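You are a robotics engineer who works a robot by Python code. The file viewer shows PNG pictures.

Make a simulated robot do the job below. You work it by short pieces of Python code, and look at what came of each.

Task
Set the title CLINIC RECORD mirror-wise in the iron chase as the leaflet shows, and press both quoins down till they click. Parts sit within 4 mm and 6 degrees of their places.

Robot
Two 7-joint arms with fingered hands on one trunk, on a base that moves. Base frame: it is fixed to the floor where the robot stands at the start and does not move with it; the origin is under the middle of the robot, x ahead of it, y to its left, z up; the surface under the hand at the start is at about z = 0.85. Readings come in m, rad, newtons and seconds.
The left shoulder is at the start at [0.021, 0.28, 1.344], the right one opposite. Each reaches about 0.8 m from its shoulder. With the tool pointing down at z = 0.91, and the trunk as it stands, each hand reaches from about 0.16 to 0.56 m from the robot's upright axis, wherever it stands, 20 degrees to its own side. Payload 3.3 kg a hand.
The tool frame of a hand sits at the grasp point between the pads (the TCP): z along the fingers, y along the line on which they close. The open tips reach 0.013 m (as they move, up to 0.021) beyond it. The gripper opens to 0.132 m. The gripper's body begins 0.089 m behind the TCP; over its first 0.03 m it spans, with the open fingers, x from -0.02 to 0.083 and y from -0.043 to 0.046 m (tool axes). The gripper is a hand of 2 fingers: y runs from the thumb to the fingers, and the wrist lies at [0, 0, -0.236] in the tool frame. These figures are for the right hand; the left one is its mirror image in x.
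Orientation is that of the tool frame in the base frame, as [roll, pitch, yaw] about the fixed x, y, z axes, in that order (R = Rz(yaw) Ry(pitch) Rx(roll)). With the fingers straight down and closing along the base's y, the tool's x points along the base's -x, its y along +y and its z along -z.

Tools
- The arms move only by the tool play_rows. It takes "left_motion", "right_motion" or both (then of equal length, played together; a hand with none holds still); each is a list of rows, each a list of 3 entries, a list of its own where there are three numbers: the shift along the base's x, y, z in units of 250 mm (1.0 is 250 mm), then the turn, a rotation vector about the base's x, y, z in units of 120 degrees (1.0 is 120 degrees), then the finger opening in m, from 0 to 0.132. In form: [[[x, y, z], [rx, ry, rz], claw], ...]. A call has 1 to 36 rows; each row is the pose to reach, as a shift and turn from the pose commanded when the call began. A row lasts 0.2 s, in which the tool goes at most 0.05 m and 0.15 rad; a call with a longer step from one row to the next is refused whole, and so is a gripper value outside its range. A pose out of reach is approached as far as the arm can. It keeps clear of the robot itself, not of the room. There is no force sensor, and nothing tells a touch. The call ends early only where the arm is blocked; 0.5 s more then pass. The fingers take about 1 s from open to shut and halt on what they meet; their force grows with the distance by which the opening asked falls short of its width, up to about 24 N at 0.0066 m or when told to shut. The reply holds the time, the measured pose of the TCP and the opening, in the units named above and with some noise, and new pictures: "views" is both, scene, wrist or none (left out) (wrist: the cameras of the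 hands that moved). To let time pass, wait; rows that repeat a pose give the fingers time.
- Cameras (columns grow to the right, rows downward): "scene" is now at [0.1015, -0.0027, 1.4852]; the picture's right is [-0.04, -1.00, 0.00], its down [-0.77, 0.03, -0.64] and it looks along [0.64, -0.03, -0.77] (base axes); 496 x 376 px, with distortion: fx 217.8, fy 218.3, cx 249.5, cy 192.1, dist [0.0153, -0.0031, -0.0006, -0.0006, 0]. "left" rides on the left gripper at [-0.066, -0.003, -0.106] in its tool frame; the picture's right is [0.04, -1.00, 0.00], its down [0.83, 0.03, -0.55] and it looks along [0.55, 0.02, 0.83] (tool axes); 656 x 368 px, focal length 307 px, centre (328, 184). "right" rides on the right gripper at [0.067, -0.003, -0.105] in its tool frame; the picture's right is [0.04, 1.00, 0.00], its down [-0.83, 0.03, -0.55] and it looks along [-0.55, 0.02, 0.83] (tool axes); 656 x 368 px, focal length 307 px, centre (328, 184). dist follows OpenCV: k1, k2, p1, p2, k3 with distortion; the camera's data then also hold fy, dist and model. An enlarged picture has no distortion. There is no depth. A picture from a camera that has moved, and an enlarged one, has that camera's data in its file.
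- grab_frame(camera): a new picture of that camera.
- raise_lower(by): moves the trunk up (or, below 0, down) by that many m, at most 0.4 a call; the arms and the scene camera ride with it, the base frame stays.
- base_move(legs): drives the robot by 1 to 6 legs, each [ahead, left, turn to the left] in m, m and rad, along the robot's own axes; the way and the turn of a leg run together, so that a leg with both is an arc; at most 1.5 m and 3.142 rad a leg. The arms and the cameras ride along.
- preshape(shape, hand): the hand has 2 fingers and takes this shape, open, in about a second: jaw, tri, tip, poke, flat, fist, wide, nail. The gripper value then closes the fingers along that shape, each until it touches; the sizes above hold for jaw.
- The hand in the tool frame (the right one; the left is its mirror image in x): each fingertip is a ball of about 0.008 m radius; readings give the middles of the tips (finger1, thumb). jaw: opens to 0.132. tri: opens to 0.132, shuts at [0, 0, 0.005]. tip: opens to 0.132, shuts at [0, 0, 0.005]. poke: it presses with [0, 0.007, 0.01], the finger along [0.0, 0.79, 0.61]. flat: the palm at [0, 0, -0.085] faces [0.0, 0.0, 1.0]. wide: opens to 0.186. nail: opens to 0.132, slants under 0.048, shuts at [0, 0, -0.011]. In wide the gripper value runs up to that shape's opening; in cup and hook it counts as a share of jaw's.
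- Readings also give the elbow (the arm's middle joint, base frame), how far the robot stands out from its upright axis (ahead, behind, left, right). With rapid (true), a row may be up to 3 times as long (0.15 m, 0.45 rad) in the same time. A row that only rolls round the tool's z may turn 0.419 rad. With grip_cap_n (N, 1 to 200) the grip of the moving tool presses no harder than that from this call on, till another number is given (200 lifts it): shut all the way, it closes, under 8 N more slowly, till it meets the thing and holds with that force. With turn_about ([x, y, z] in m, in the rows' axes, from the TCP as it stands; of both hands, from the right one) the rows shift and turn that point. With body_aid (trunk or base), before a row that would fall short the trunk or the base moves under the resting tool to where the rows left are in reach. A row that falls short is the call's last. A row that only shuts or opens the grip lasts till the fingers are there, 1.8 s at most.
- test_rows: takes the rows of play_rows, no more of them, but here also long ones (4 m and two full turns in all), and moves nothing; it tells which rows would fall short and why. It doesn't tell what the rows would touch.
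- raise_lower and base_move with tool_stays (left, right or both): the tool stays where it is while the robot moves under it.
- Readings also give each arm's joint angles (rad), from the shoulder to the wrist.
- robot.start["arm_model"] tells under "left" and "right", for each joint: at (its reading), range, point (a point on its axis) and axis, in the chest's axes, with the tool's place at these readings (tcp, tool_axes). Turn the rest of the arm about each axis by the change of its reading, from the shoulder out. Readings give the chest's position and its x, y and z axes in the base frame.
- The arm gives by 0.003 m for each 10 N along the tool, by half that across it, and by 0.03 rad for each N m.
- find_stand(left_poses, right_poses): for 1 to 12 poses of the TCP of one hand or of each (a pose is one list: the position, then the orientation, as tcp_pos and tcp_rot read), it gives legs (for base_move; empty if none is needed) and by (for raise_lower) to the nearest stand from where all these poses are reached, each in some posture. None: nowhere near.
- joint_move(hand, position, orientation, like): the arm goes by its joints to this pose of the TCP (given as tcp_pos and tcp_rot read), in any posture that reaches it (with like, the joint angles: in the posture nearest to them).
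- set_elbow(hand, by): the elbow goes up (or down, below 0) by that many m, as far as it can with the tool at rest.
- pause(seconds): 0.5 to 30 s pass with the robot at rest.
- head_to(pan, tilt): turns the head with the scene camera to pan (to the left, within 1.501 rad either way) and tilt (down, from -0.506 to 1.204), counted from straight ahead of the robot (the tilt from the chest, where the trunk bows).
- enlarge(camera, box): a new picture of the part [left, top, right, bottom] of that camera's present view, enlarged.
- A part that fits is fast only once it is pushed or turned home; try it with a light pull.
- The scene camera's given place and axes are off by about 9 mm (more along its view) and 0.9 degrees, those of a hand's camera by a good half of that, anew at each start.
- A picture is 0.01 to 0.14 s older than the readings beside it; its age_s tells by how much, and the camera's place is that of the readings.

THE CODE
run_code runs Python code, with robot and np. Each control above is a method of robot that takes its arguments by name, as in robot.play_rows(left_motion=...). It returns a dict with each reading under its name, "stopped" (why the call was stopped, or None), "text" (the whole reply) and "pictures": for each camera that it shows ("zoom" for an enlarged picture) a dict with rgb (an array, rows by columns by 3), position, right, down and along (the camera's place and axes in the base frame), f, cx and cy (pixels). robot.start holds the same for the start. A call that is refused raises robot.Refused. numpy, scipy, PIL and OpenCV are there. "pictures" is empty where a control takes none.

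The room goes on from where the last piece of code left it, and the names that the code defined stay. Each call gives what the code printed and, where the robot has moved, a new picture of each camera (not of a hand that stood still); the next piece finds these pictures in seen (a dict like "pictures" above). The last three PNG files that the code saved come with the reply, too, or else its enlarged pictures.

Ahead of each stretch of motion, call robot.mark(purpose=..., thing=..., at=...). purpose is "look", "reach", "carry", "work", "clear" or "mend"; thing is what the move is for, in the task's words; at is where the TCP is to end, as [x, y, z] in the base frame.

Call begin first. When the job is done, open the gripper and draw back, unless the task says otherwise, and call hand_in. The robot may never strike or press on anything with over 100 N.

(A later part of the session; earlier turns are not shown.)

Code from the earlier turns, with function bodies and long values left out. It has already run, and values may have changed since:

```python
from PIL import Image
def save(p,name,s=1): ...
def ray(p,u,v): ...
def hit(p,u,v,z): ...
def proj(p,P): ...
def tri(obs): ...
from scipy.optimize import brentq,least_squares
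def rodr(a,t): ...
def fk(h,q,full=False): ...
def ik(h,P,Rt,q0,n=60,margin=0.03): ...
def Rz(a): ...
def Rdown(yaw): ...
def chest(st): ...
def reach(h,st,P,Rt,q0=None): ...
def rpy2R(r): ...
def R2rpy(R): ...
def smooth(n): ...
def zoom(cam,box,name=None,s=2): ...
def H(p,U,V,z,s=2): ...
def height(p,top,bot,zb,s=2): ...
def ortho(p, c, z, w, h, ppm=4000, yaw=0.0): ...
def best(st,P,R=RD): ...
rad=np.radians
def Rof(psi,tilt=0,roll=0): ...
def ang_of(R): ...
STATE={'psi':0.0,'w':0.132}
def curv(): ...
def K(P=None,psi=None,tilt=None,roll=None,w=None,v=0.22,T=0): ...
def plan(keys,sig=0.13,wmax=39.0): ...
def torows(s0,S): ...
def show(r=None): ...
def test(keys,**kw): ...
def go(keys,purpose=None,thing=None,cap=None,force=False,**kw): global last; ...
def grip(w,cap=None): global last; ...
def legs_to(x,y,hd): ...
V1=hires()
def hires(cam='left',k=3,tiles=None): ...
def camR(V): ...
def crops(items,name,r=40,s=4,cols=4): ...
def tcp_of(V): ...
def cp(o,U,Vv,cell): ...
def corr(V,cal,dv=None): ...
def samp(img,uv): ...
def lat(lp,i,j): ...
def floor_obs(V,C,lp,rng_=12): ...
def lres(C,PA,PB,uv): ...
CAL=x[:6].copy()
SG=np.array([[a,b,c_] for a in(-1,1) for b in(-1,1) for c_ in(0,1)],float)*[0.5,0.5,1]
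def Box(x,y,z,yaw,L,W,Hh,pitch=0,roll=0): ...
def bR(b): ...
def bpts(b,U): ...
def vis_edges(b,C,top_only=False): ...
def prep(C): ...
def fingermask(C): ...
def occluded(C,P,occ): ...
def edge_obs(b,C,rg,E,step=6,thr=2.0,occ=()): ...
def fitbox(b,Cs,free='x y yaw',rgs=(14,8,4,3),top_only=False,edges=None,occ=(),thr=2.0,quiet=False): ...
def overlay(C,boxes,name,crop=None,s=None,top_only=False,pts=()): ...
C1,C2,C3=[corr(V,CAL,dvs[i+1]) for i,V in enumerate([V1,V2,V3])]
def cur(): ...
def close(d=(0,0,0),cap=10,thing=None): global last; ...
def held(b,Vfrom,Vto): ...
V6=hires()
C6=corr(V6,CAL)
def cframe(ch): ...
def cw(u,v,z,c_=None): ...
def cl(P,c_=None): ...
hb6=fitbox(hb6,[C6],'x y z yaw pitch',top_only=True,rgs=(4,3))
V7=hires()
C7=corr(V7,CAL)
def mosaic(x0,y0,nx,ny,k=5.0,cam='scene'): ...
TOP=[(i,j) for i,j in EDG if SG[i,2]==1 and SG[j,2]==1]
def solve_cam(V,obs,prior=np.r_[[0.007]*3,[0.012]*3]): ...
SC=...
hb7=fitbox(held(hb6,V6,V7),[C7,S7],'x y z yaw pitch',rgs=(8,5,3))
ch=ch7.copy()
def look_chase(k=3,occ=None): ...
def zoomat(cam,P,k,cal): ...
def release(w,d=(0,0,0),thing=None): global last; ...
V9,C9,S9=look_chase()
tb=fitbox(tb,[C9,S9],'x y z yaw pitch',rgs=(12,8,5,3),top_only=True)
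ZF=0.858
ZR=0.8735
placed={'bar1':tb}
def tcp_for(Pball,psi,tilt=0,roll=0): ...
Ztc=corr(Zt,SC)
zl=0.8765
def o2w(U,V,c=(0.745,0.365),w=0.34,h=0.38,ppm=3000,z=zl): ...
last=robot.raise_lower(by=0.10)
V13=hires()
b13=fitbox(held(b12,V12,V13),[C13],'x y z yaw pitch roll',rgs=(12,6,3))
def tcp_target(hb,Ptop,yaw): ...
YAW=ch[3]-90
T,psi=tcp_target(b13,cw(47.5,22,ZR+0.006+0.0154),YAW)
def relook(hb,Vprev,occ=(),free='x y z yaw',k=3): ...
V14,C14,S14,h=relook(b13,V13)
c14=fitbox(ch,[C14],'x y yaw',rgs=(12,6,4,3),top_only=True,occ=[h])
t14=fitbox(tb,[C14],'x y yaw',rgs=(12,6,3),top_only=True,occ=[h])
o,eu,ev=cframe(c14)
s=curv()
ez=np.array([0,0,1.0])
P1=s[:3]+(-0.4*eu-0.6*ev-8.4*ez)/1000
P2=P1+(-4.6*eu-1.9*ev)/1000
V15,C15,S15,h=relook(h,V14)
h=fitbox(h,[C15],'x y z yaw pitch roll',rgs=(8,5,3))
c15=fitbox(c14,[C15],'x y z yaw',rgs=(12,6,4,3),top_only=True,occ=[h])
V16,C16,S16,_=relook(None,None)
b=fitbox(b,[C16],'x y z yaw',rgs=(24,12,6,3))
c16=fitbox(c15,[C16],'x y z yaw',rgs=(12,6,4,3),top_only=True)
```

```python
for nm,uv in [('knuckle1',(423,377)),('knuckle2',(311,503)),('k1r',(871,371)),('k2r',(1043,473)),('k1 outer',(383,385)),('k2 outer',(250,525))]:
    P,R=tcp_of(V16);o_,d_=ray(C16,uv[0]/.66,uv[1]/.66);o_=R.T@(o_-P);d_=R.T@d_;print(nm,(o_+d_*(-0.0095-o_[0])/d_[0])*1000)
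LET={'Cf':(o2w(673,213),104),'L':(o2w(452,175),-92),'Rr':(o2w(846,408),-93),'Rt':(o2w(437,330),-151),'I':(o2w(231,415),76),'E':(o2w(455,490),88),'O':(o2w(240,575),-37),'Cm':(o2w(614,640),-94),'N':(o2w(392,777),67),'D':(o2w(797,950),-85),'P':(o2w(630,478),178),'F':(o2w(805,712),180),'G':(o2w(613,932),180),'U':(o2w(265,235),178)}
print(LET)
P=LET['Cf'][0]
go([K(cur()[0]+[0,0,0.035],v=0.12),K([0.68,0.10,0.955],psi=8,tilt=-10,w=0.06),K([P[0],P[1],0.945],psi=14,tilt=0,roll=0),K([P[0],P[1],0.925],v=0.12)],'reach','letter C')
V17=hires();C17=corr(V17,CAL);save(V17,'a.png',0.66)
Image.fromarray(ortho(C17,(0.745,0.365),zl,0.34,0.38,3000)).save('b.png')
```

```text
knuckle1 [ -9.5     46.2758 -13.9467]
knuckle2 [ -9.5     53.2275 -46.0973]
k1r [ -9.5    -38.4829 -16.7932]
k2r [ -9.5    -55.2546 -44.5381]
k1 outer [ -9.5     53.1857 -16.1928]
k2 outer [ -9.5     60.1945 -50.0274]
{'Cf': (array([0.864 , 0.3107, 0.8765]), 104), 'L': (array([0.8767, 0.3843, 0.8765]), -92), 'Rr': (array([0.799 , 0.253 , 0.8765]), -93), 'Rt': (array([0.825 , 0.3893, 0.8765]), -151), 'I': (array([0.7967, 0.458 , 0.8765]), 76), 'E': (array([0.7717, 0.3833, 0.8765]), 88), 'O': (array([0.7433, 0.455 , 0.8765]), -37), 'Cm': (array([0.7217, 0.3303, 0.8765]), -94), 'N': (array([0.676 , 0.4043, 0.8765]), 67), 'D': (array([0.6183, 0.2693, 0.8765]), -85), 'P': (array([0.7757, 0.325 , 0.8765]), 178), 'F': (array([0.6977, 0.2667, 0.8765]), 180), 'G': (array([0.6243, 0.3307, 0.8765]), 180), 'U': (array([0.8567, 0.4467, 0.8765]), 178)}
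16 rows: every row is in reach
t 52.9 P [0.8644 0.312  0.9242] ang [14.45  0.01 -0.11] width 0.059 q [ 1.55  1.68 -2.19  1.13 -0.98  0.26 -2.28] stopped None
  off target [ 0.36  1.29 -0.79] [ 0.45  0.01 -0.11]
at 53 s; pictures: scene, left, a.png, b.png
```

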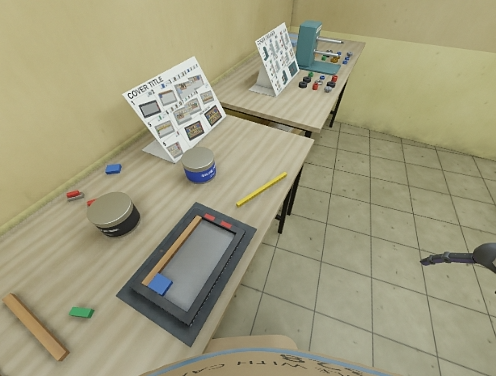

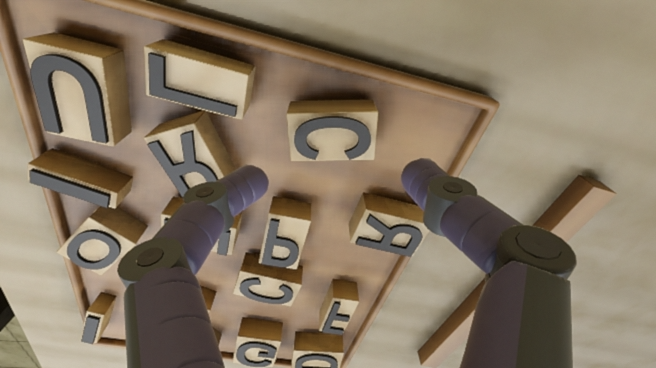

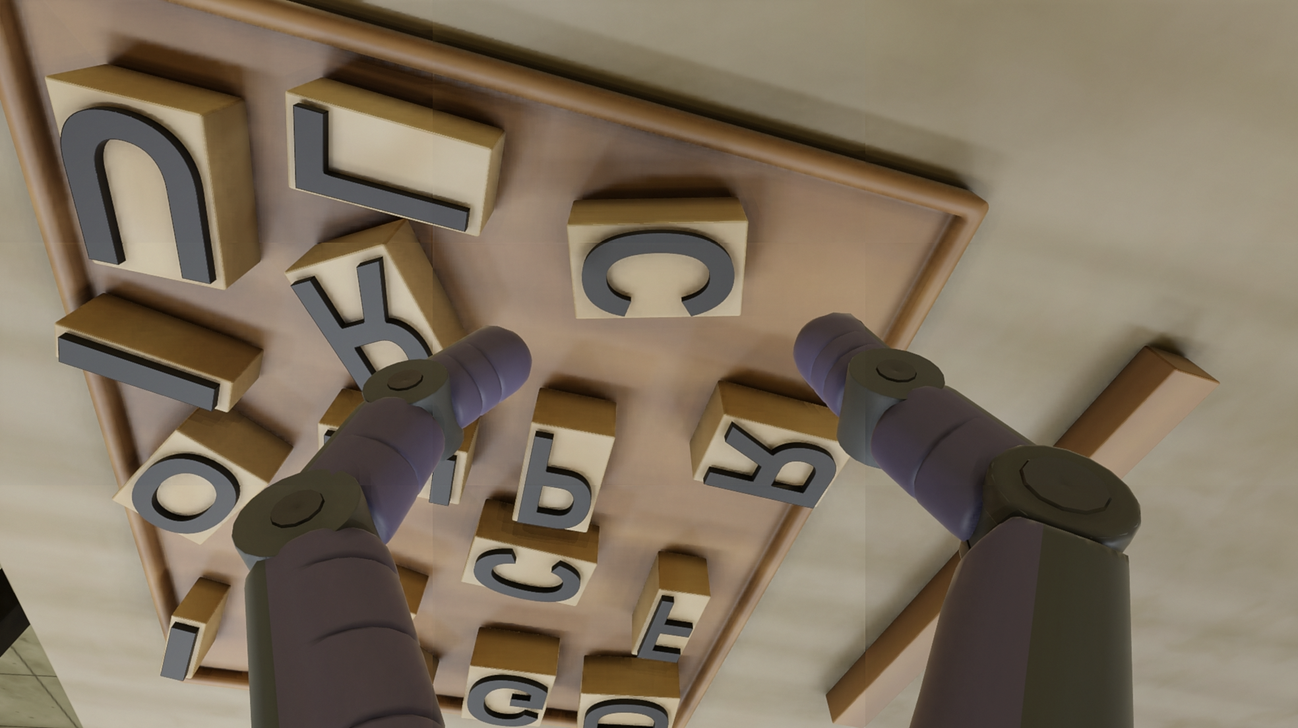

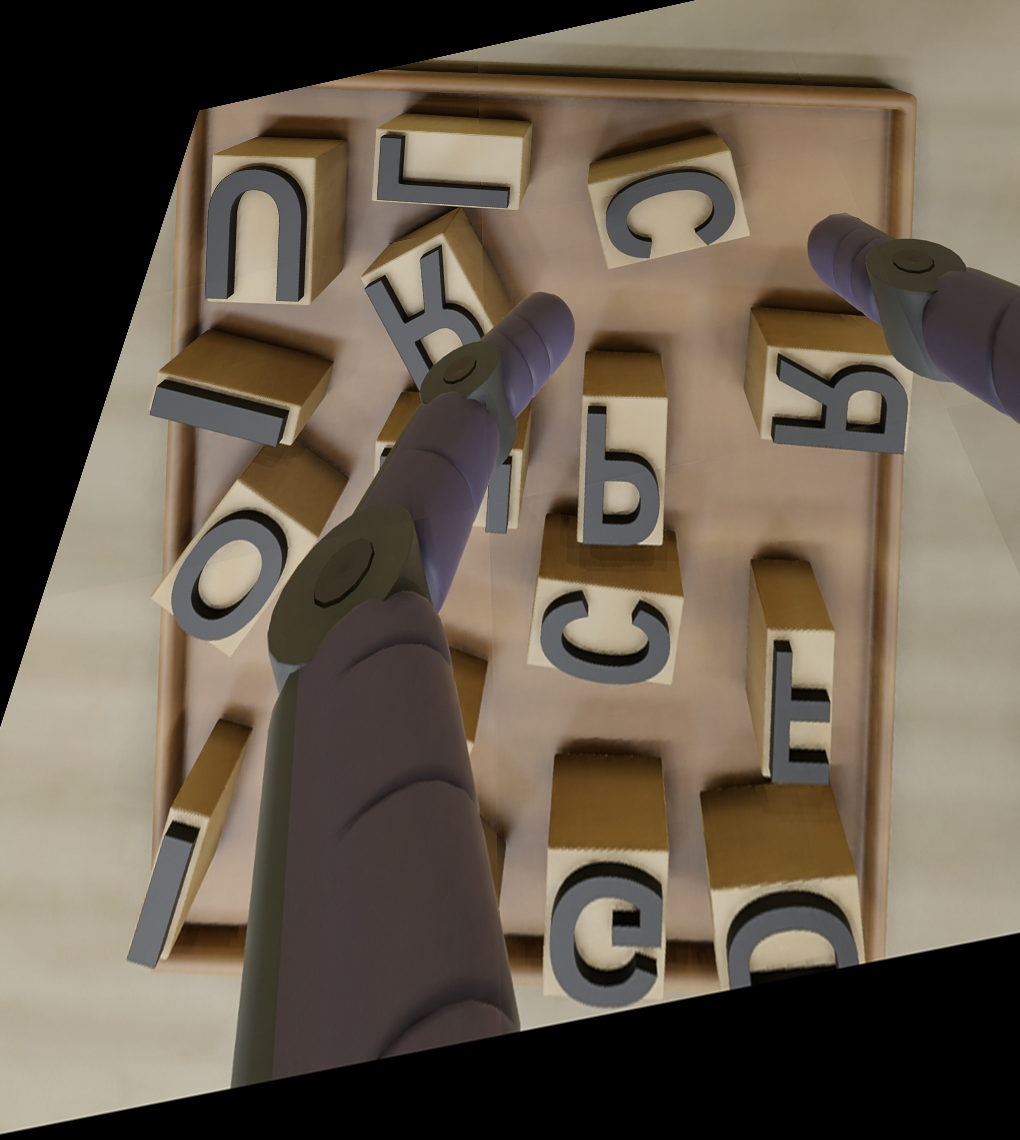

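```python
WID={'C':29.6,'I':13.4,'N':35.5,'L':24.7,'D':38,'R':31.7,'O':33,'E':26.3,'P':29,'F':23.5,'G':40,'U':34.5}
init={'Cf':(669,208,104),'L':(448,168,-93),'Rr':(838,400,-94),'Rt':(437,322,-151),'I':(228,408,76),'E':(452,484,88),'O':(232,568,-37),'Cm':(608,635,-96),'N':(390,772,67),'D':(793,945,-85),'P':(624,472,178),'F':(800,703,180),'G':(606,923,179),'U':(259,229,178),'I2':(168,885,-17)}
LB={}
for n,(U,V,a) in init.items():
    P=o2w(U,V);LB[n]=Box(P[0],P[1],0.8765,a,0.0492,WID[n[0]]/1000,0.021)
for n in ['Cf','L','Rr','I','P','U','Cm','O','F','G']:
    print(n,end=' ');occ=[b for m,b in LB.items() if m!=n]
    LB[n]=fitbox(LB[n],[C17],'x y yaw',rgs=(6,4,3),occ=occ,quiet=True)
    fitbox(LB[n],[C17],'x y yaw L W H',rgs=(5,3,3),occ=occ)
overlay(C17,list(LB.values()),'a.png')
print(tri([(C17,577/.66,319/.66),(Ztc,622/2,181/2)]),tri([(C17,741/.66,316/.66),(Ztc,738/2,163/2)]))
```

```text
Cf fit [865.1 312.  876.5] yaw 103.49 [48.9 29.3 19.7] pr [0. 0.] n 183 inl 0.92 med 0.25
L fit [878.6 385.9 876.5] yaw -93.47 [49.  24.4 19.9] pr [0. 0.] n 221 inl 0.96 med 0.25
Rr fit [801.6 256.4 876.5] yaw -94.61 [48.1 32.3 19.8] pr [0. 0.] n 148 inl 0.94 med 0.24
I fit [799.  460.  876.5] yaw 75.95 [48.9 13.4 21.1] pr [0. 0.] n 147 inl 0.90 med 0.23
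P fit [778.  327.5 876.5] yaw 177.95 [49.4 28.4 19.7] pr [0. 0.] n 122 inl 0.98 med 0.26
U fit [858.4 448.4 876.5] yaw 178.35 [49.  35.4 19.5] pr [0. 0.] n 268 inl 0.75 med 0.47
Cm fit [724.7 333.3 876.5] yaw -97.41 [48.8 29.3 19.8] pr [0. 0.] n 112 inl 0.93 med 0.24
O fit [745.6 457.  876.5] yaw -36.58 [49.2 33.3 20.9] pr [0. 0.] n 123 inl 0.85 med 0.31
F fit [699.5 268.7 876.5] yaw 178.51 [51.2 22.2 20.9] pr [0. 0.] n 113 inl 0.82 med 0.30
G fit [625.6 333.2 876.5] yaw 178.18 [52.4 40.1 21.3] pr [0. 0.] n 79 inl 0.91 med 0.27
(array([0.845 , 0.3311, 0.8753]), [np.float64(0.001207184796495387), np.float64(0.0012071847964953198)]) (array([0.8557, 0.2832, 0.8741]), [np.float64(0.0010187564966153975), np.float64(0.001018756496615384)])
at 53 s; pictures: a.png
```

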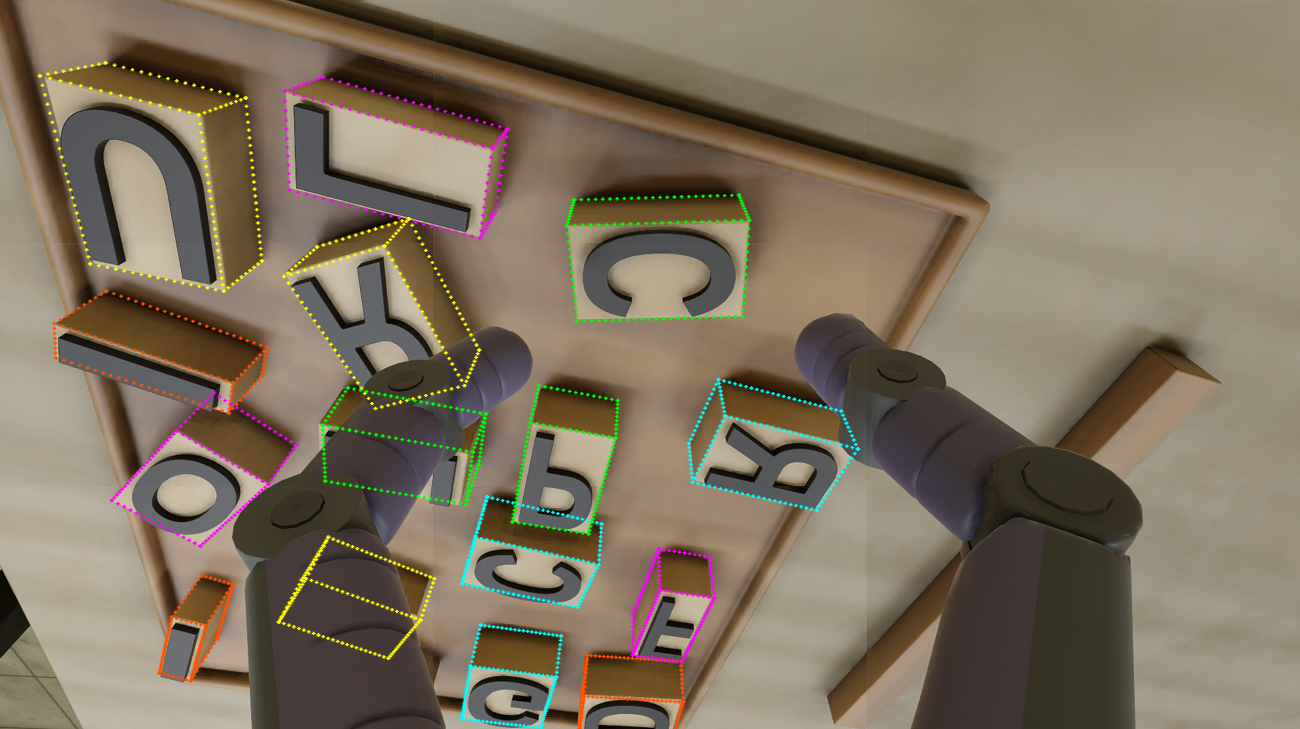

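```python
ZL=0.8757
for n in LB: LB[n][2]=ZL;LB[n][6]=0.020
WID.update(C=29.5,L=24.6,I=13.5,R=32.2,P=28.6,U=35.6,O=33.3,F=22.4)
for n in LB: LB[n][5]=WID[n[0]]/1000
def refit(n,C,rgs=(14,8,4,3),**kw):
    occ=[b for m,b in LB.items() if m!=n];LB[n]=fitbox(LB[n],[C],'x y yaw',rgs=rgs,occ=occ,**kw);return LB[n]
def near(a,ref,per=180): return a+per*np.round((ref-a)/per)
def pick(b,psi,thing,w=0.056,depth=0.0012,cap=8,tilt=0,off=(0,0,0)):
    G=tcp_for(b[:3]-[0,0,depth]+off,psi,tilt)
    go([K(G+[0,0,0.017],psi=psi,tilt=tilt,roll=0,w=w,v=0.09),K(G,v=0.05)],'reach',thing)
    e=G-cur()[0]
    close(e if np.abs(e).max()>0.0013 else (0,0,0),cap=cap)
    V=hires();C=corr(V,CAL);h=fitbox(b,[C],'x y z yaw pitch roll',rgs=(14,8,4,3))
    P,R=cur();print('top rel. balls (tool)',(R.T@(h[:3]-P-0.005*R[:,2])*1000).round(1));return V,C,h
b=refit('Cf',C17,rgs=(8,4,3))
V18,C18,h=pick(b,near(b[3]-90,14),'letter C');overlay(C18,[h],'a.png',crop='auto')
```

```text
fit [864.7 311.9 875.7] yaw 103.50 [49.2 29.5 20. ] pr [0. 0.] n 180 inl 0.92 med 0.25
5 rows: every row is in reach
t 54.5 P [0.8658 0.3106 0.8787] ang [13.36  0.26  0.07] width 0.0553 q [ 1.38  1.53 -2.4   1.07 -0.61  0.42 -2.07] stopped None
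  off target [ 1.08 -1.34 -0.79] [-0.14  0.26  0.07]
t 55.7 P [0.8647 0.3122 0.8789] ang [13.39  0.15  0.08] width 0.0456 q [ 1.39  1.54 -2.4   1.08 -0.62  0.41 -2.08] stopped None
  tips [[0.0002, 0.0306, 0.0046], [-0.0003, -0.0314, 0.0033]]
fit [864.9 312.7 874.7] yaw 103.67 [49.2 29.5 20. ] pr [0.17 0.2 ] n 207 inl 0.90 med 0.28
top rel. balls (tool) [-0.4  0.4 -0.9]
at 56 s; pictures: scene, left, a.png
```

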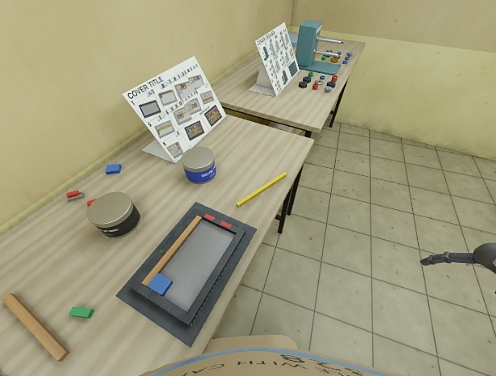

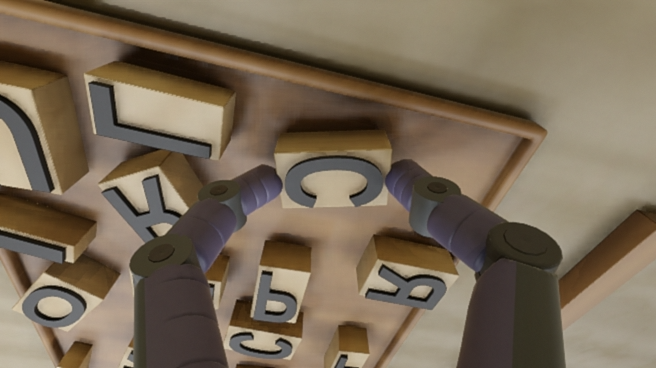

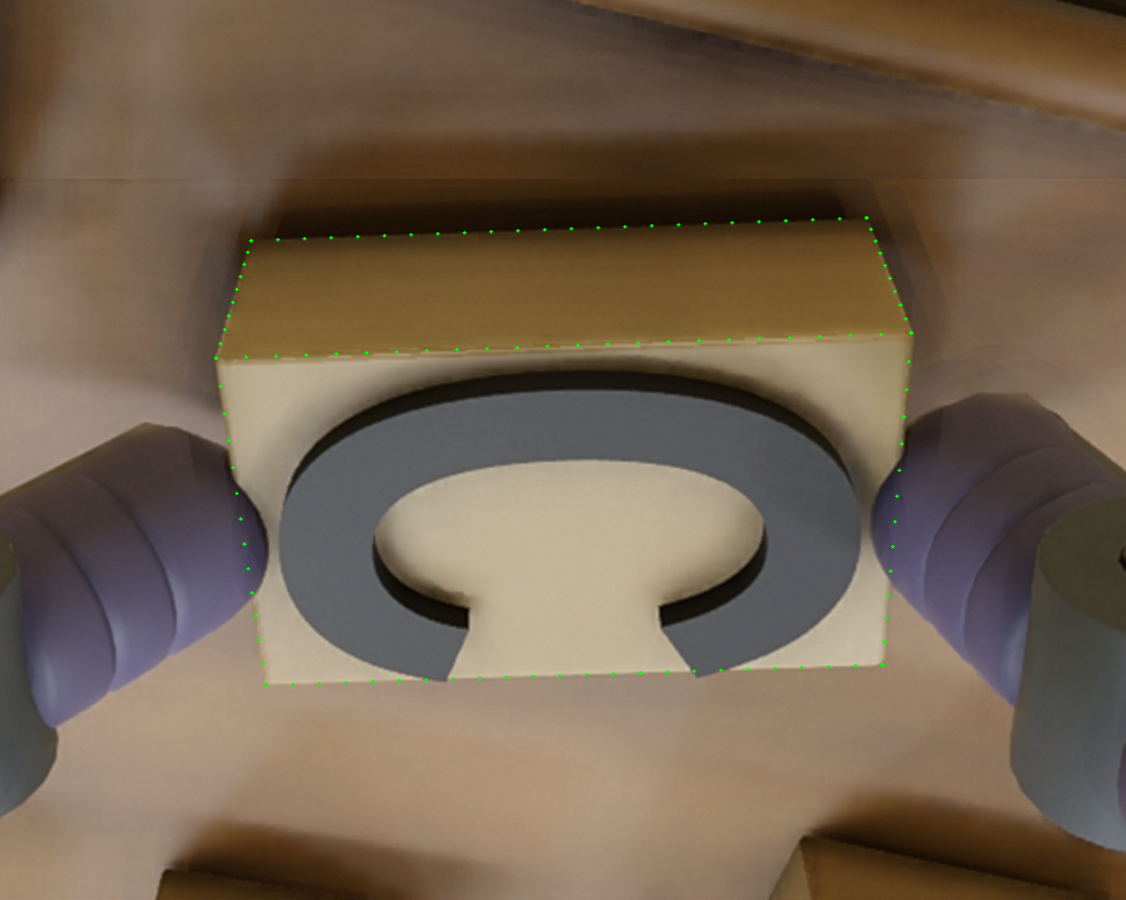

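```python
P=cur()[0]
go([K(P+[0,0,0.02],v=0.08),K(P+[-0.01,-0.01,0.045],v=0.12)],'carry','letter C')
V19=hires();C19=corr(V19,CAL);h=fitbox(held(h,V18,V19),[C19],'x y z yaw pitch roll',rgs=(14,8,4,3))
P,R=cur();print((R.T@(h[:3]-P-0.005*R[:,2])*1000).round(1));overlay(C19,[h],'a.png',crop='auto',s=2)
```

```text
4 rows: every row is in reach
t 57.0 P [0.8537 0.3021 0.9256] ang [13.35  0.    0.03] width 0.0458 q [ 1.45  1.7  -2.08  1.23 -0.98  0.22 -2.24] stopped None
  off target [-1.02 -0.07  1.72] [-0.04 -0.15 -0.04]
fit [853.4 302.6 921. ] yaw 103.60 [49.2 29.5 20. ] pr [ 0.58 -1.  ] n 198 inl 0.83 med 0.30
[ 0.2  0.5 -0.4]
at 57 s; pictures: scene, left, a.png
```

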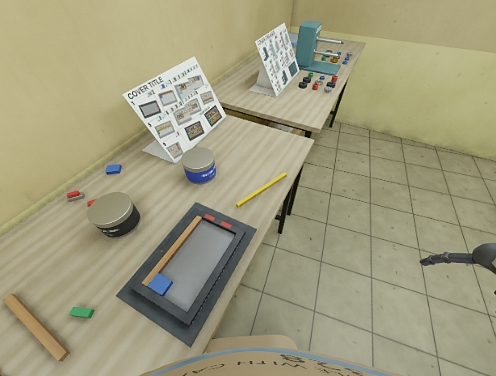

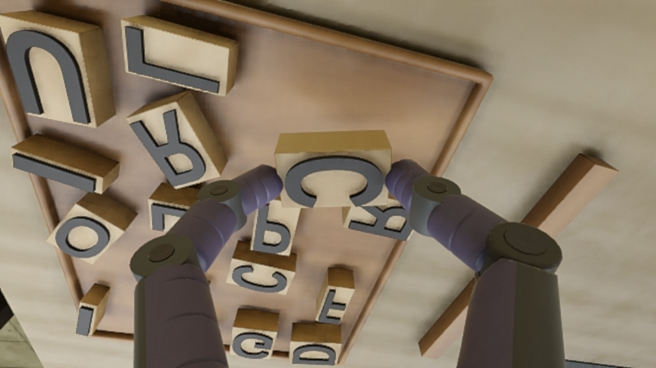

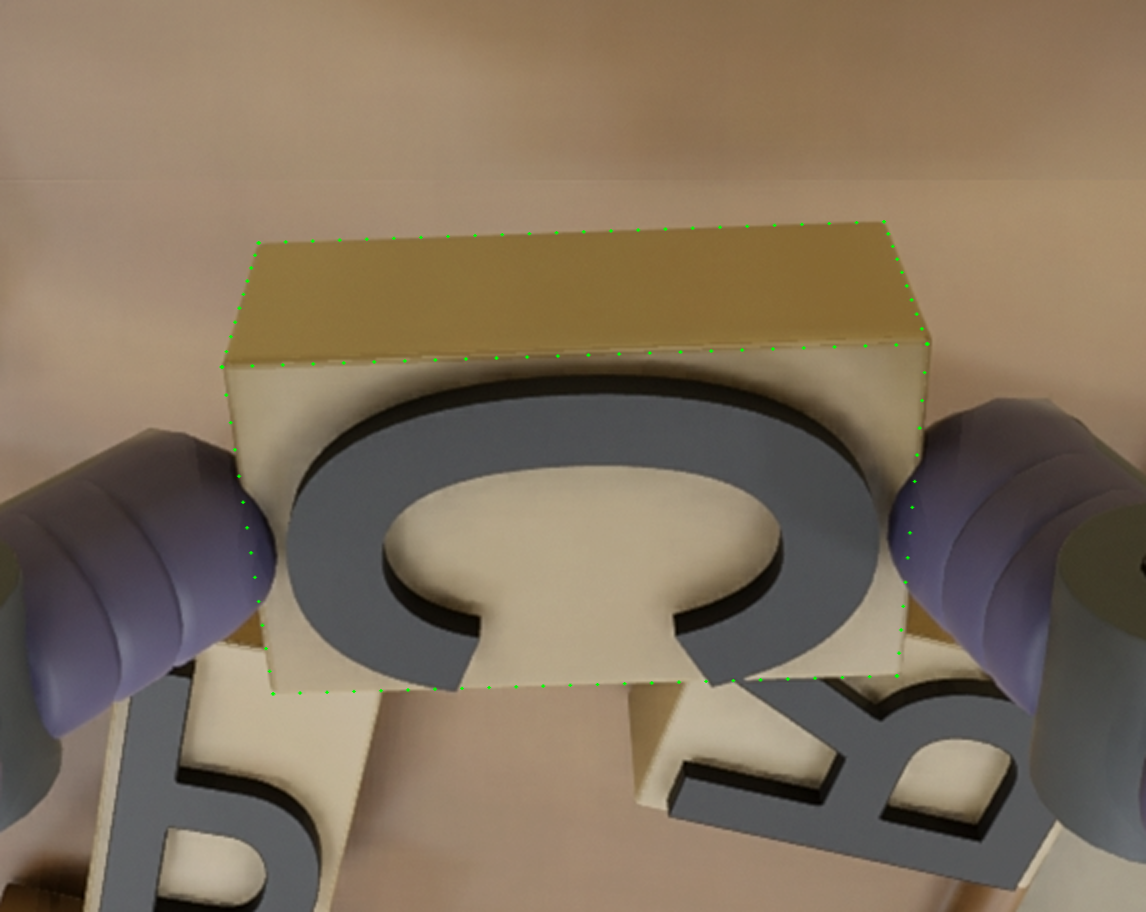

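```python
ch[:2]=0.4833,-0.1740;ch[3]=88.02;YAW=ch[3]-90
def carry(h,u,v,zb,thing,yaw=None,via=None,lift=0.0,zt=0.935):
    yaw=YAW if yaw is None else yaw
    T,psi=tcp_target(h,cw(u,v,zb+h[6]),yaw);s=curv();ks=[];P=s[:3]
    if lift: P=P+[0,0,lift];ks+=[K(s[:3]+[0,0,lift*0.4],v=0.08),K(P,v=0.14)]
    A=T+[0,0,0.022];via=np.array([0.69,0.08,zt]) if via is None else np.array(via)
    d1=np.linalg.norm(via-P);d2=np.linalg.norm(A-via)
    ks+=[K(via,psi=s[3]+(psi-s[3])*d1/(d1+d2)),K(A,psi=psi),K(T,v=0.07)]
    go(ks,'carry',thing)
PL={}   # placed parts in chase coordinates: u, v, dyaw, box
def pbox(n,c_):
    u,v,dy,b=PL[n];o=b.copy();o[:3]=cw(u,v,b[2]+c_[2]-ch[2],c_);o[3]=c_[3]+dy;return o
def store(n,b,c_):
    u,v,_=cl(b[:3],c_);o=b.copy();o[2]-=c_[2]-ch[2];PL[n]=(u,v,b[3]-c_[3],o)
def span(b,c_):
    q=cl(bpts(b,SG),c_);dy=(b[3]-c_[3]+45)%90-45
    return 'u %.1f..%.1f v %.1f..%.1f bottom %.1f..%.1f dyaw %.2f'%(q[:,0].min(),q[:,0].max(),q[:,1].min(),q[:,1].max(),q[0::2,2].min()-(c_[2]-ch[2])*1000,q[0::2,2].max()-(c_[2]-ch[2])*1000,dy)
def survey(C,names,h=None,rgs=(10,6,3),cfree='x y z yaw'):
    occ=([h] if h is not None else [])+[pbox(n,ch) for n in PL if PL[n][3][2]>ZR+0.002]
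    c_=fitbox(ch,[C],cfree,rgs=(10,6,4,3),top_only=True,occ=occ)
    for n in names:
        occ=([h] if h is not None else [])+[pbox(m,c_) for m in PL if m!=n]
        print('  ',n,end=' ');b=fitbox(pbox(n,c_),[C],'x y yaw',rgs=rgs,occ=occ);store(n,b,c_);print('     ',span(b,c_))
    if h is not None: print('held',span(h,c_))
    return c_
b=placed['blue1'].copy();b[2]=ZR+0.0003;store('blue1',b,c16)
store('bar1',Box(*cw(11.8,125.2,ZR,c16),88.0-0.3,0.2485,0.0194,0.0154),c16)
carry(h,48.5,58.8,ZR+0.004,'letter C')
V20,C20,S20,h=relook(h,V19)
h=fitbox(h,[C20],'x y z yaw pitch roll',rgs=(14,8,4,3))
c_=survey(C20,['bar1','blue1'],h)
overlay(C20,[h,c_]+[pbox(n,c_) for n in PL],'a.png',top_only=True)
```

```text
17 rows: every row is in reach
t 61.4 P [ 0.5137 -0.1118  0.9025] ang [-92.2   -0.17  -0.13] width 0.0454 q [ 1.38  0.47 -1.88  1.78 -1.2  -0.25 -2.38] stopped None
  off target [-0.57 -2.93  0.44] [ 0.03 -0.18 -0.16]
fit [ 514.  -112.5  898.1] yaw -1.97 [49.2 29.5 20. ] pr [0.51 1.15] n 201 inl 0.89 med 0.25
fit [ 482.9 -173.2  871. ] yaw 88.04 [250.3 155.4  16. ] pr [0. 0.] n 305 inl 0.81 med 0.33
   bar1 fit [ 547.6 -175.6  871.7] yaw 87.68 [248.5  19.4  15.4] pr [0. 0.] n 91 inl 0.93 med 0.07
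      u 2.4..23.4 v 1.1..249.7 bottom 0.1..0.1 dyaw -0.36
   blue1 fit [518.9 -71.5 872. ] yaw -1.55 [49.2 39.8 15.4] pr [0. 0.] n 54 inl 1.00 med 0.23
      u 20.4..69.9 v 2.3..42.4 bottom 0.4..0.4 dyaw 0.42
held u 24.1..73.4 v 48.3..78.2 bottom 21.4..22.4 dyaw -0.01
at 61 s; pictures: scene, left, a.png
```

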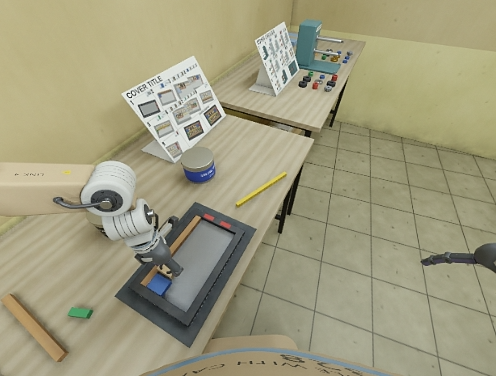

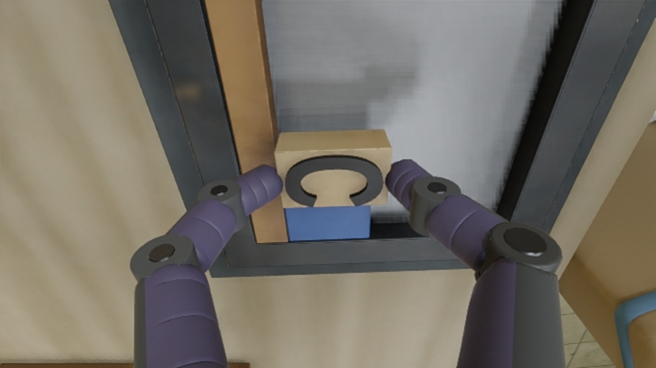

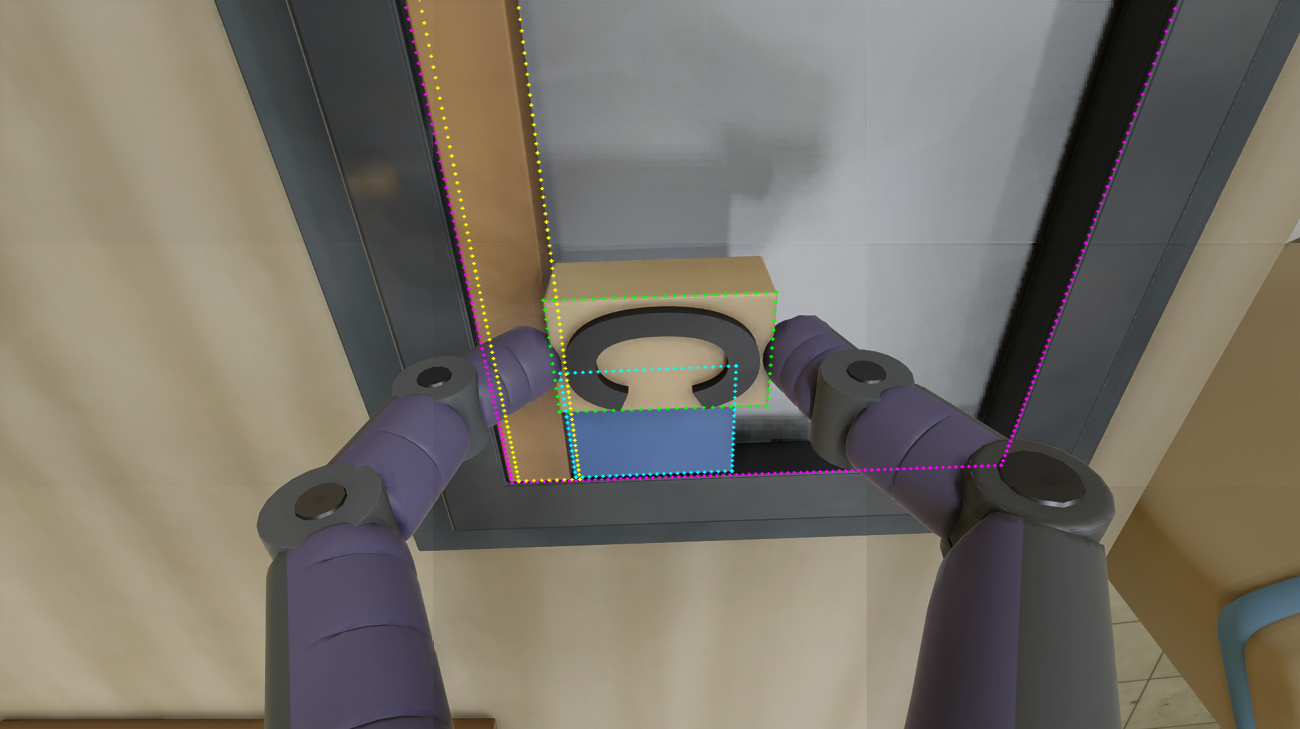

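```python
mc=[hit(C1,u/.7,v/.7,0.852) for u,v in [(375,286),(682,413),(531,650)]];print(mc,hit(C14,366/.66,2/.66,0.852))
mat=Box(*((mc[0]+mc[2])/2),88.0,np.linalg.norm(mc[2]-mc[1]),np.linalg.norm(mc[0]-mc[1]),0.002)
mat=fitbox(mat,[C1,C6,C7,C14,C20],'x y z yaw L W',rgs=(14,8,4),top_only=True,thr=6)
VW=[(V1,[]),(V6,[hb6]),(V7,[hb7]),(V9,[]),(V14,[held(b13,V13,V14)]),(V16,[]),(V20,[h])]
xx=np.zeros(12+6*len(VW));ids=[0,1,2,3,4,5];scl=np.array([1e-3,1e-3,1e-3,0.1,1e-3,1e-3]);dsc=np.r_[[7e-4]*3,[1.2e-3]*3]
def unp(xx):
    a=ch.copy();a[ids]+=xx[:6]*scl;m=mat.copy();m[ids]+=xx[6:12]*scl
    return a,m,[corr(V,CAL,xx[12+6*i:18+6*i]*dsc) for i,(V,_) in enumerate(VW)]
for rg in (8,5,3):
    a,m,Cs=unp(xx);OB=[(edge_obs(a,C,rg,TOP,step=10,occ=oc,thr=3),edge_obs(m,C,rg,TOP,step=10,occ=oc,thr=8)) for C,(V,oc) in zip(Cs,VW)]
    def f(xx):
        a,m,Cs=unp(xx);r=[]
        for C,ob in zip(Cs,OB):
            for bb,(A_,B_,uv) in zip((a,m),ob):
                if len(A_): e=lres(C,bpts(bb,A_),bpts(bb,B_),uv);r.append(np.sign(e)*np.sqrt(np.log1p((e/1.0)**2))*0.35)
        return np.concatenate(r+[xx[12:]])
    s=least_squares(f,xx);xx=s.x
a,m,Cs=unp(xx);print(a,m);print((xx[12:].reshape(-1,6)*dsc*1000).round(2))
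for C,ob in zip(Cs,OB): print([ (len(A_),np.median(abs(lres(C,bpts(bb,A_),bpts(bb,B_),uv))).round(2)) for bb,(A_,B_,uv) in zip((a,m),ob) if len(A_)])
overlay(Cs[-1],[a,m],'a.png',top_only=True)
```

```text
[array([ 0.6021, -0.358 ,  0.852 ]), array([ 0.3547, -0.3508,  0.852 ]), array([0.3658, 0.0087, 0.852 ])] [0.614 0.001 0.852]
fit [ 483.6 -174.6  852.3] yaw 88.08 [360.5 248.7   2. ] pr [0. 0.] n 1095 inl 0.71 med 0.39
[ 0.4836 -0.1744  0.8725 88.0759  0.2509  0.1554  0.016   0.      0.    ] [ 0.4838 -0.1747  0.8524 88.0463  0.3603  0.2498  0.002   0.      0.    ]
[[-0.09 -0.17 -0.01 -0.24  0.15  0.14]
 [ 0.69 -0.35 -0.25 -0.25 -0.81 -0.49]
 [ 0.75  0.4   0.3   0.31 -0.07 -0.61]
 [-0.77  0.1  -0.35  0.53 -0.63  0.89]
 [-0.03 -0.55  0.79 -0.07  0.05 -0.64]
 [-0.24 -0.09 -0.33 -0.39  0.14  0.8 ]
 [-0.32  0.66 -0.15  0.09  0.71  0.1 ]]
[(83, np.float64(0.27)), (118, np.float64(0.27))]
[(160, np.float64(0.21)), (189, np.float64(0.24))]
[(51, np.float64(0.6)), (183, np.float64(0.22))]
[(209, np.float64(0.21)), (167, np.float64(0.13))]
[(200, np.float64(0.24)), (62, np.float64(0.21))]
[(196, np.float64(0.24)), (66, np.float64(0.15))]
[(184, np.float64(0.18)), (219, np.float64(0.07))]
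at 61 s; pictures: a.png
```

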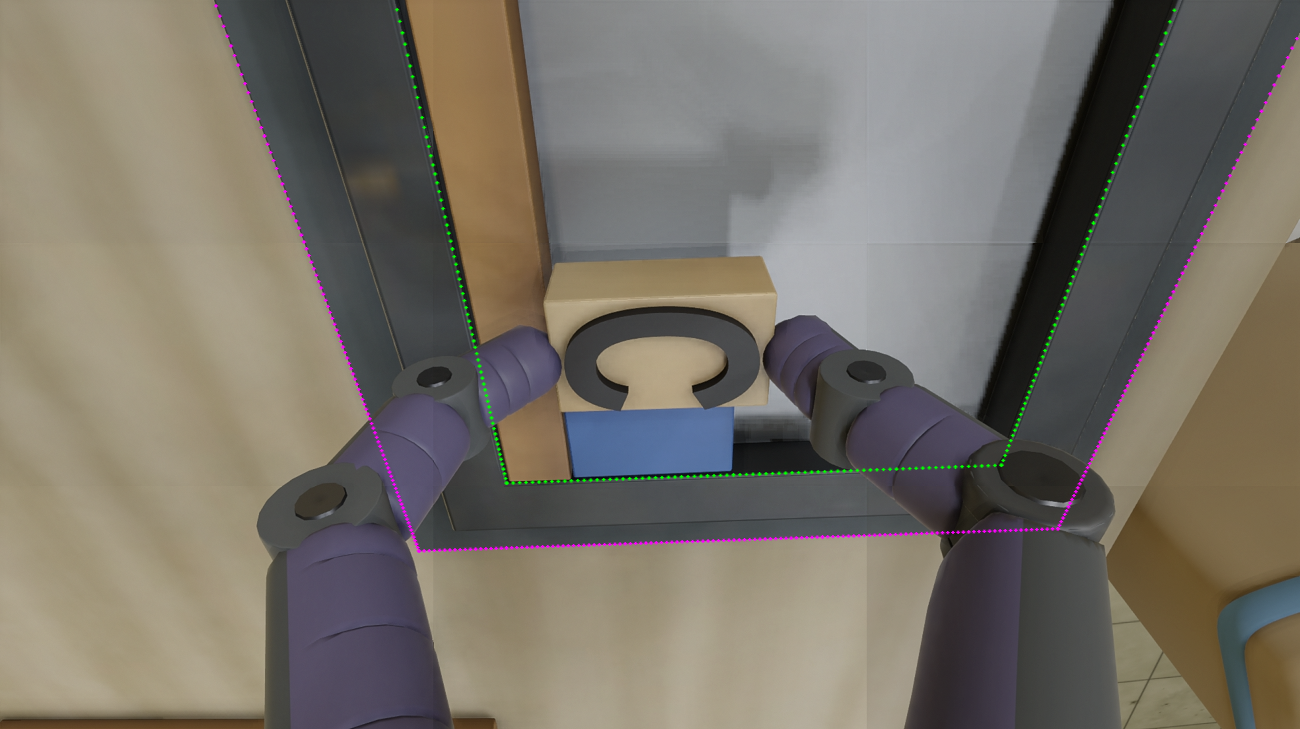

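```python
ch=a.copy();mat=m.copy();YAW=ch[3]-90;o,eu,ev=cframe(ch)
def register(V,cal=None,occ=(),quiet=False):
    cal=CAL if cal is None else cal;x=np.zeros(6)
    occ=list(occ)+[b for b in PL.values() if b[2]>ZR+0.002]
    for rg in (12,6,3):
        C=corr(V,cal,x*dsc);ob=[edge_obs(ch,C,min(rg,5),TOP,step=10,occ=occ,thr=3),edge_obs(mat,C,rg,TOP,step=10,occ=occ,thr=8)]
        def f(x):
            C=corr(V,cal,x*dsc);r=[]
            for bb,(A_,B_,uv),wt in zip((ch,mat),ob,(0.2 if rg<12 else 0.05,0.35)):
                if len(A_): e=lres(C,bpts(bb,A_),bpts(bb,B_),uv);r.append(np.sign(e)*np.sqrt(np.log1p((e/max(1,rg/4))**2))*wt*max(1,rg/4))
            return np.concatenate(r+[x])
        x=least_squares(f,x).x
    C=corr(V,cal,x*dsc);C['dv']=x*dsc
    if not quiet:print('reg',(x*dsc*1000).round(2),[(len(A_),float(np.median(abs(lres(C,bpts(bb,A_),bpts(bb,B_),uv))).round(2))) for bb,(A_,B_,uv) in zip((ch,mat),ob) if len(A_)])
    return C
def span(b):
    q=cl(bpts(b,SG));dy=(b[3]-ch[3]+45)%90-45
    return 'u %.1f..%.1f v %.1f..%.1f bottom %.1f..%.1f dyaw %.2f'%(q[:,0].min(),q[:,0].max(),q[:,1].min(),q[:,1].max(),q[0::2,2].min(),q[0::2,2].max(),dy)
PL={}
C16r=register(V16);PL['blue1']=fitbox(Box(*cw(45.8,22.2,ZR),YAW,0.0492,0.0398,0.0154),[C16r],'x y yaw',rgs=(6,3));print(span(PL['blue1']))
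PL['bar1']=fitbox(Box(*cw(12,125.4,ZR),ch[3]-0.3,0.2485,0.0194,0.0154),[C16r],'x y yaw',rgs=(6,3),top_only=True,occ=[PL['blue1']]);print(span(PL['bar1']))
def look(h,Vprev,free='x y z yaw pitch roll',scene=False):
    V=hires();h=held(h,Vprev,V) if h is not None else None
    C=register(V,occ=[h] if h is not None else [])
    if h is not None:
        h=fitbox(h,[C],free,rgs=(14,8,4,3),occ=list(PL.values()));print('held',span(h))
    return V,C,h
def shift(du=0,dv=0,dz=0): return (du*eu+dv*ev+dz*ez)/1000
s=curv()
C20r=register(V20,occ=[h]);h=fitbox(h,[C20r],'x y z yaw pitch roll',rgs=(6,3));print(span(h))
q=cl(h[:3]);go([K(s[:3]+shift(49.0-q[0],60.6-q[1],28.0-q[2]),v=0.04)],'carry','letter C',sig=0.08)
V21,C21,h=look(h,V20);overlay(C21,[h]+list(PL.values()),'a.png',crop=(500,150,1500,900),top_only=True)
```

```text
reg [-0.22 -0.12 -0.33 -0.28  0.17  0.58] [(196, 0.25), (66, 0.23)]
fit [518.7 -72.2 873.5] yaw -1.73 [49.2 39.8 15.4] pr [0. 0.] n 177 inl 0.78 med 0.46
u 21.5..70.8 v 2.1..42.1 bottom 0.1..0.1 dyaw 0.20
fit [ 549.4 -176.4  873.5] yaw 87.68 [248.5  19.4  15.4] pr [0. 0.] n 351 inl 0.66 med 0.68
u 1.4..22.5 v 1.0..249.6 bottom 0.1..0.1 dyaw -0.39
reg [-0.34  0.57 -0.15  0.27  0.65  0.04] [(184, 0.25), (218, 0.02)]
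fit [ 513.6 -111.9  898. ] yaw -1.94 [49.2 29.5 20. ] pr [0.59 1.17] n 201 inl 0.89 med 0.21
u 25.3..74.7 v 46.9..76.8 bottom 19.4..20.5 dyaw -0.02
3 rows: every row is in reach
t 62.3 P [ 0.5146 -0.1081  0.8901] ang [-92.21   0.02  -0.33] width 0.0454 q [ 1.35  0.47 -1.9   1.76 -1.18 -0.27 -2.41] stopped None
  off target [ 0.02  2.3  -0.39] [-0.01  0.2  -0.2 ]
reg [-0.1  -0.1  -0.34 -1.24 -1.31  0.19] [(194, 0.31), (209, 0.24)]
fit [ 514.9 -109.   885.2] yaw -2.04 [49.2 29.5 20. ] pr [0.56 1.31] n 201 inl 0.91 med 0.24
held u 24.0..73.4 v 43.8..73.9 bottom 6.7..7.8 dyaw -0.11
at 62 s; pictures: scene, left, a.png
```

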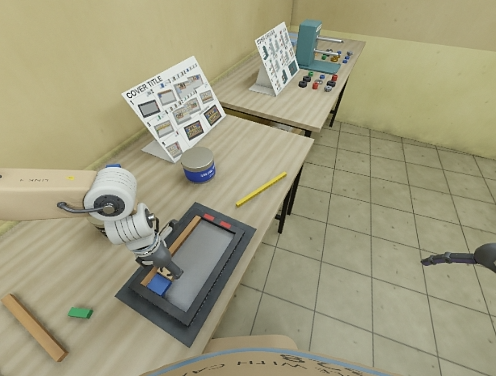

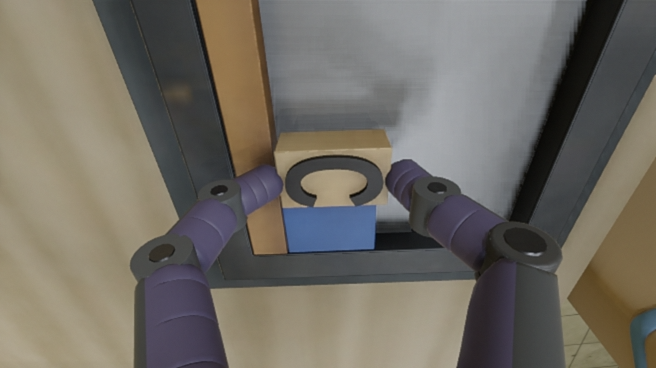

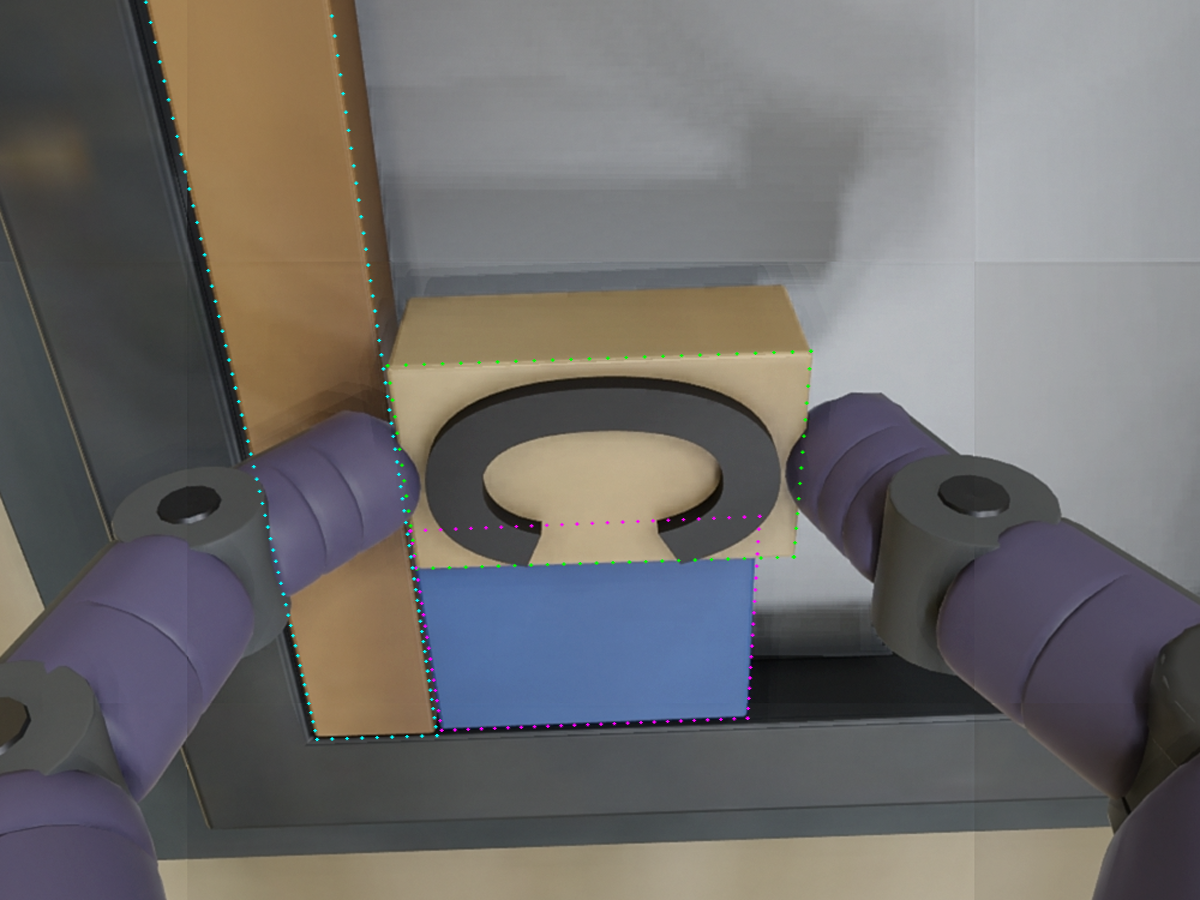

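```python
EST={'s':curv().copy()}
_curv=curv
def meas(): return _curv()
def curv():
    s=EST['s'].copy();s[6]=STATE['w'];return s
def upd(target,alpha=0.25):
    m=meas();e=m-target;EST['s']=target+alpha*e;return e
def reset_est(): EST['s']=meas().copy()
def show(r=None):
    r=r or last;s=meas()
    print('t',r['clock'],'P',s[:3],'ang',s[3:6].round(2),'width',r['left_width'],'q',np.array(r['left_joint angles']).round(2),'stopped',r['stopped'])
def go(keys,purpose=None,thing=None,cap=None,force=False,alpha=0.25,**kw):
    global last
    if not test(keys,**kw) and not force: raise RuntimeError('not in reach')
    s0,S=plan(keys,**kw)
    if purpose: robot.mark(purpose=purpose,thing=thing,at=[float(x) for x in S[-1][:3]])
    while len(S):
        part=S[:36];S=S[36:]
        a=dict(left_motion=torows(s0,part))
        if cap is not None:a['grip_cap_n']=cap
        last=robot.play_rows(**a);s0=part[-1];STATE['psi']=s0[3];STATE['w']=s0[6]
        if last['stopped']: reset_est();show();print(last['text']);raise RuntimeError('stopped')
    e=upd(s0,alpha);show();print('  off target',(e[:3]*1000).round(2),e[3:6].round(2))
def close(d=(0,0,0),cap=10):
    global last
    EST['s'][:3]+=d;d=[float(v)/0.25 for v in d];rows=[[d,[0,0,0],0.0]]
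    if np.linalg.norm(d)>0: rows=[[d,[0,0,0],float(STATE['w'])]]+rows
    last=robot.play_rows(left_motion=rows,grip_cap_n=cap);STATE['w']=0.0;e=upd(curv());show();print('  off',(e[:3]*1000).round(2))
def release(w,d=(0,0,0),thing=None):
    global last
    EST['s'][:3]+=d;robot.mark(purpose='clear',thing=thing,at=[float(v) for v in EST['s'][:3]])
    d=[float(v)/0.25 for v in d]
    last=robot.play_rows(left_motion=[[d,[0,0,0],float(w)]]*(2 if np.linalg.norm(d)>0 else 1));STATE['w']=w;upd(curv());show()
def pick(b,psi,thing,w=0.056,depth=0.0015,cap=8,tilt=0,off=(0,0,0)):
    G=tcp_for(b[:3]-[0,0,depth]+off,psi,tilt)
    go([K(G+[0,0,0.017],psi=psi,tilt=tilt,roll=0,w=w,v=0.09),K(G,v=0.05)],'reach',thing)
    e=G-(cur()[0]+curv()[:3])/2
    close(e if np.abs(e).max()>0.0013 else (0,0,0),cap=cap)
    V=hires();C=corr(V,CAL);h=fitbox(b,[C],'x y z yaw pitch roll',rgs=(14,8,4,3))
    P,R=cur();print('top rel. balls (tool)',(R.T@(h[:3]-P-0.005*R[:,2])*1000).round(1));return V,C,h
def tcp_target(hb,Ptop,yaw):
    s=meas();dy=yaw-hb[3];return np.array(Ptop)-Rz(rad(dy))@(hb[:3]-s[:3]),s[3]+dy
def slide(h,umin,vmin,zb,thing,yaw=None,v=0.015):
    q=cl(h[:3]);yaw=YAW if yaw is None else yaw;dy=(yaw-h[3]+45)%90-45
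    lu,lv=(h[4],h[5]) if abs((h[3]-YAW+90)%180-90)<45 else (h[5],h[4])
    s=meas();T=s[:3]+shift(umin+lu*500-q[0],vmin+lv*500-q[1],zb+h[6]*1000-q[2])
    print('slide',cl(T)-cl(curv()[:3]))
    go([K(T,psi=s[3]+dy,v=v)],'carry',thing,sig=0.07)
slide(h,20.6,40.5,6.0,'letter C')
V22,C22,h=look(h,V21)
release(0.056,thing='letter C')
V23=hires();C23=register(V23);b=h.copy();b[2]=ZF+0.02;b[7:]=0
b=fitbox(b,[C23],'x y yaw',rgs=(20,10,5,3),occ=list(PL.values()));print(span(b));PL['C1']=b
overlay(C23,list(PL.values()),'a.png',crop=(500,150,1500,900),top_only=True)
```

```text
slide [-3.425  -3.8222 -1.2415]
3 rows: every row is in reach
t 63.2 P [ 0.5182 -0.1037  0.8892] ang [-92.15  -0.2   -0.35] width 0.0454 q [ 1.35  0.49 -1.9   1.77 -1.17 -0.28 -2.42] stopped None
  off target [0.02 0.69 0.29] [-0.05 -0.22 -0.02]
reg [-0.09 -0.52 -0.14 -0.92 -1.49 -0.37] [(191, 0.62), (209, 0.21)]
fit [ 518.6 -105.   884.4] yaw -1.62 [49.2 29.5 20. ] pr [ 1.05 -0.67] n 198 inl 0.91 med 0.25
held u 20.4..70.2 v 40.1..70.0 bottom 5.8..7.0 dyaw 0.30
t 64.3 P [ 0.5184 -0.1035  0.8893] ang [-92.14  -0.16  -0.35] width 0.0548 q [ 1.35  0.49 -1.9   1.77 -1.17 -0.28 -2.42] stopped None
reg [-0.12 -0.54 -0.12 -0.84 -1.49 -0.34] [(192, 0.58), (207, 0.21)]
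fit [ 518.2 -107.2  878. ] yaw -2.09 [49.2 29.5 20. ] pr [0. 0.] n 216 inl 0.58 med 0.52
u 20.8..70.1 v 42.4..72.0 bottom 0.0..0.0 dyaw -0.17
at 64 s; pictures: scene, left, a.png
```

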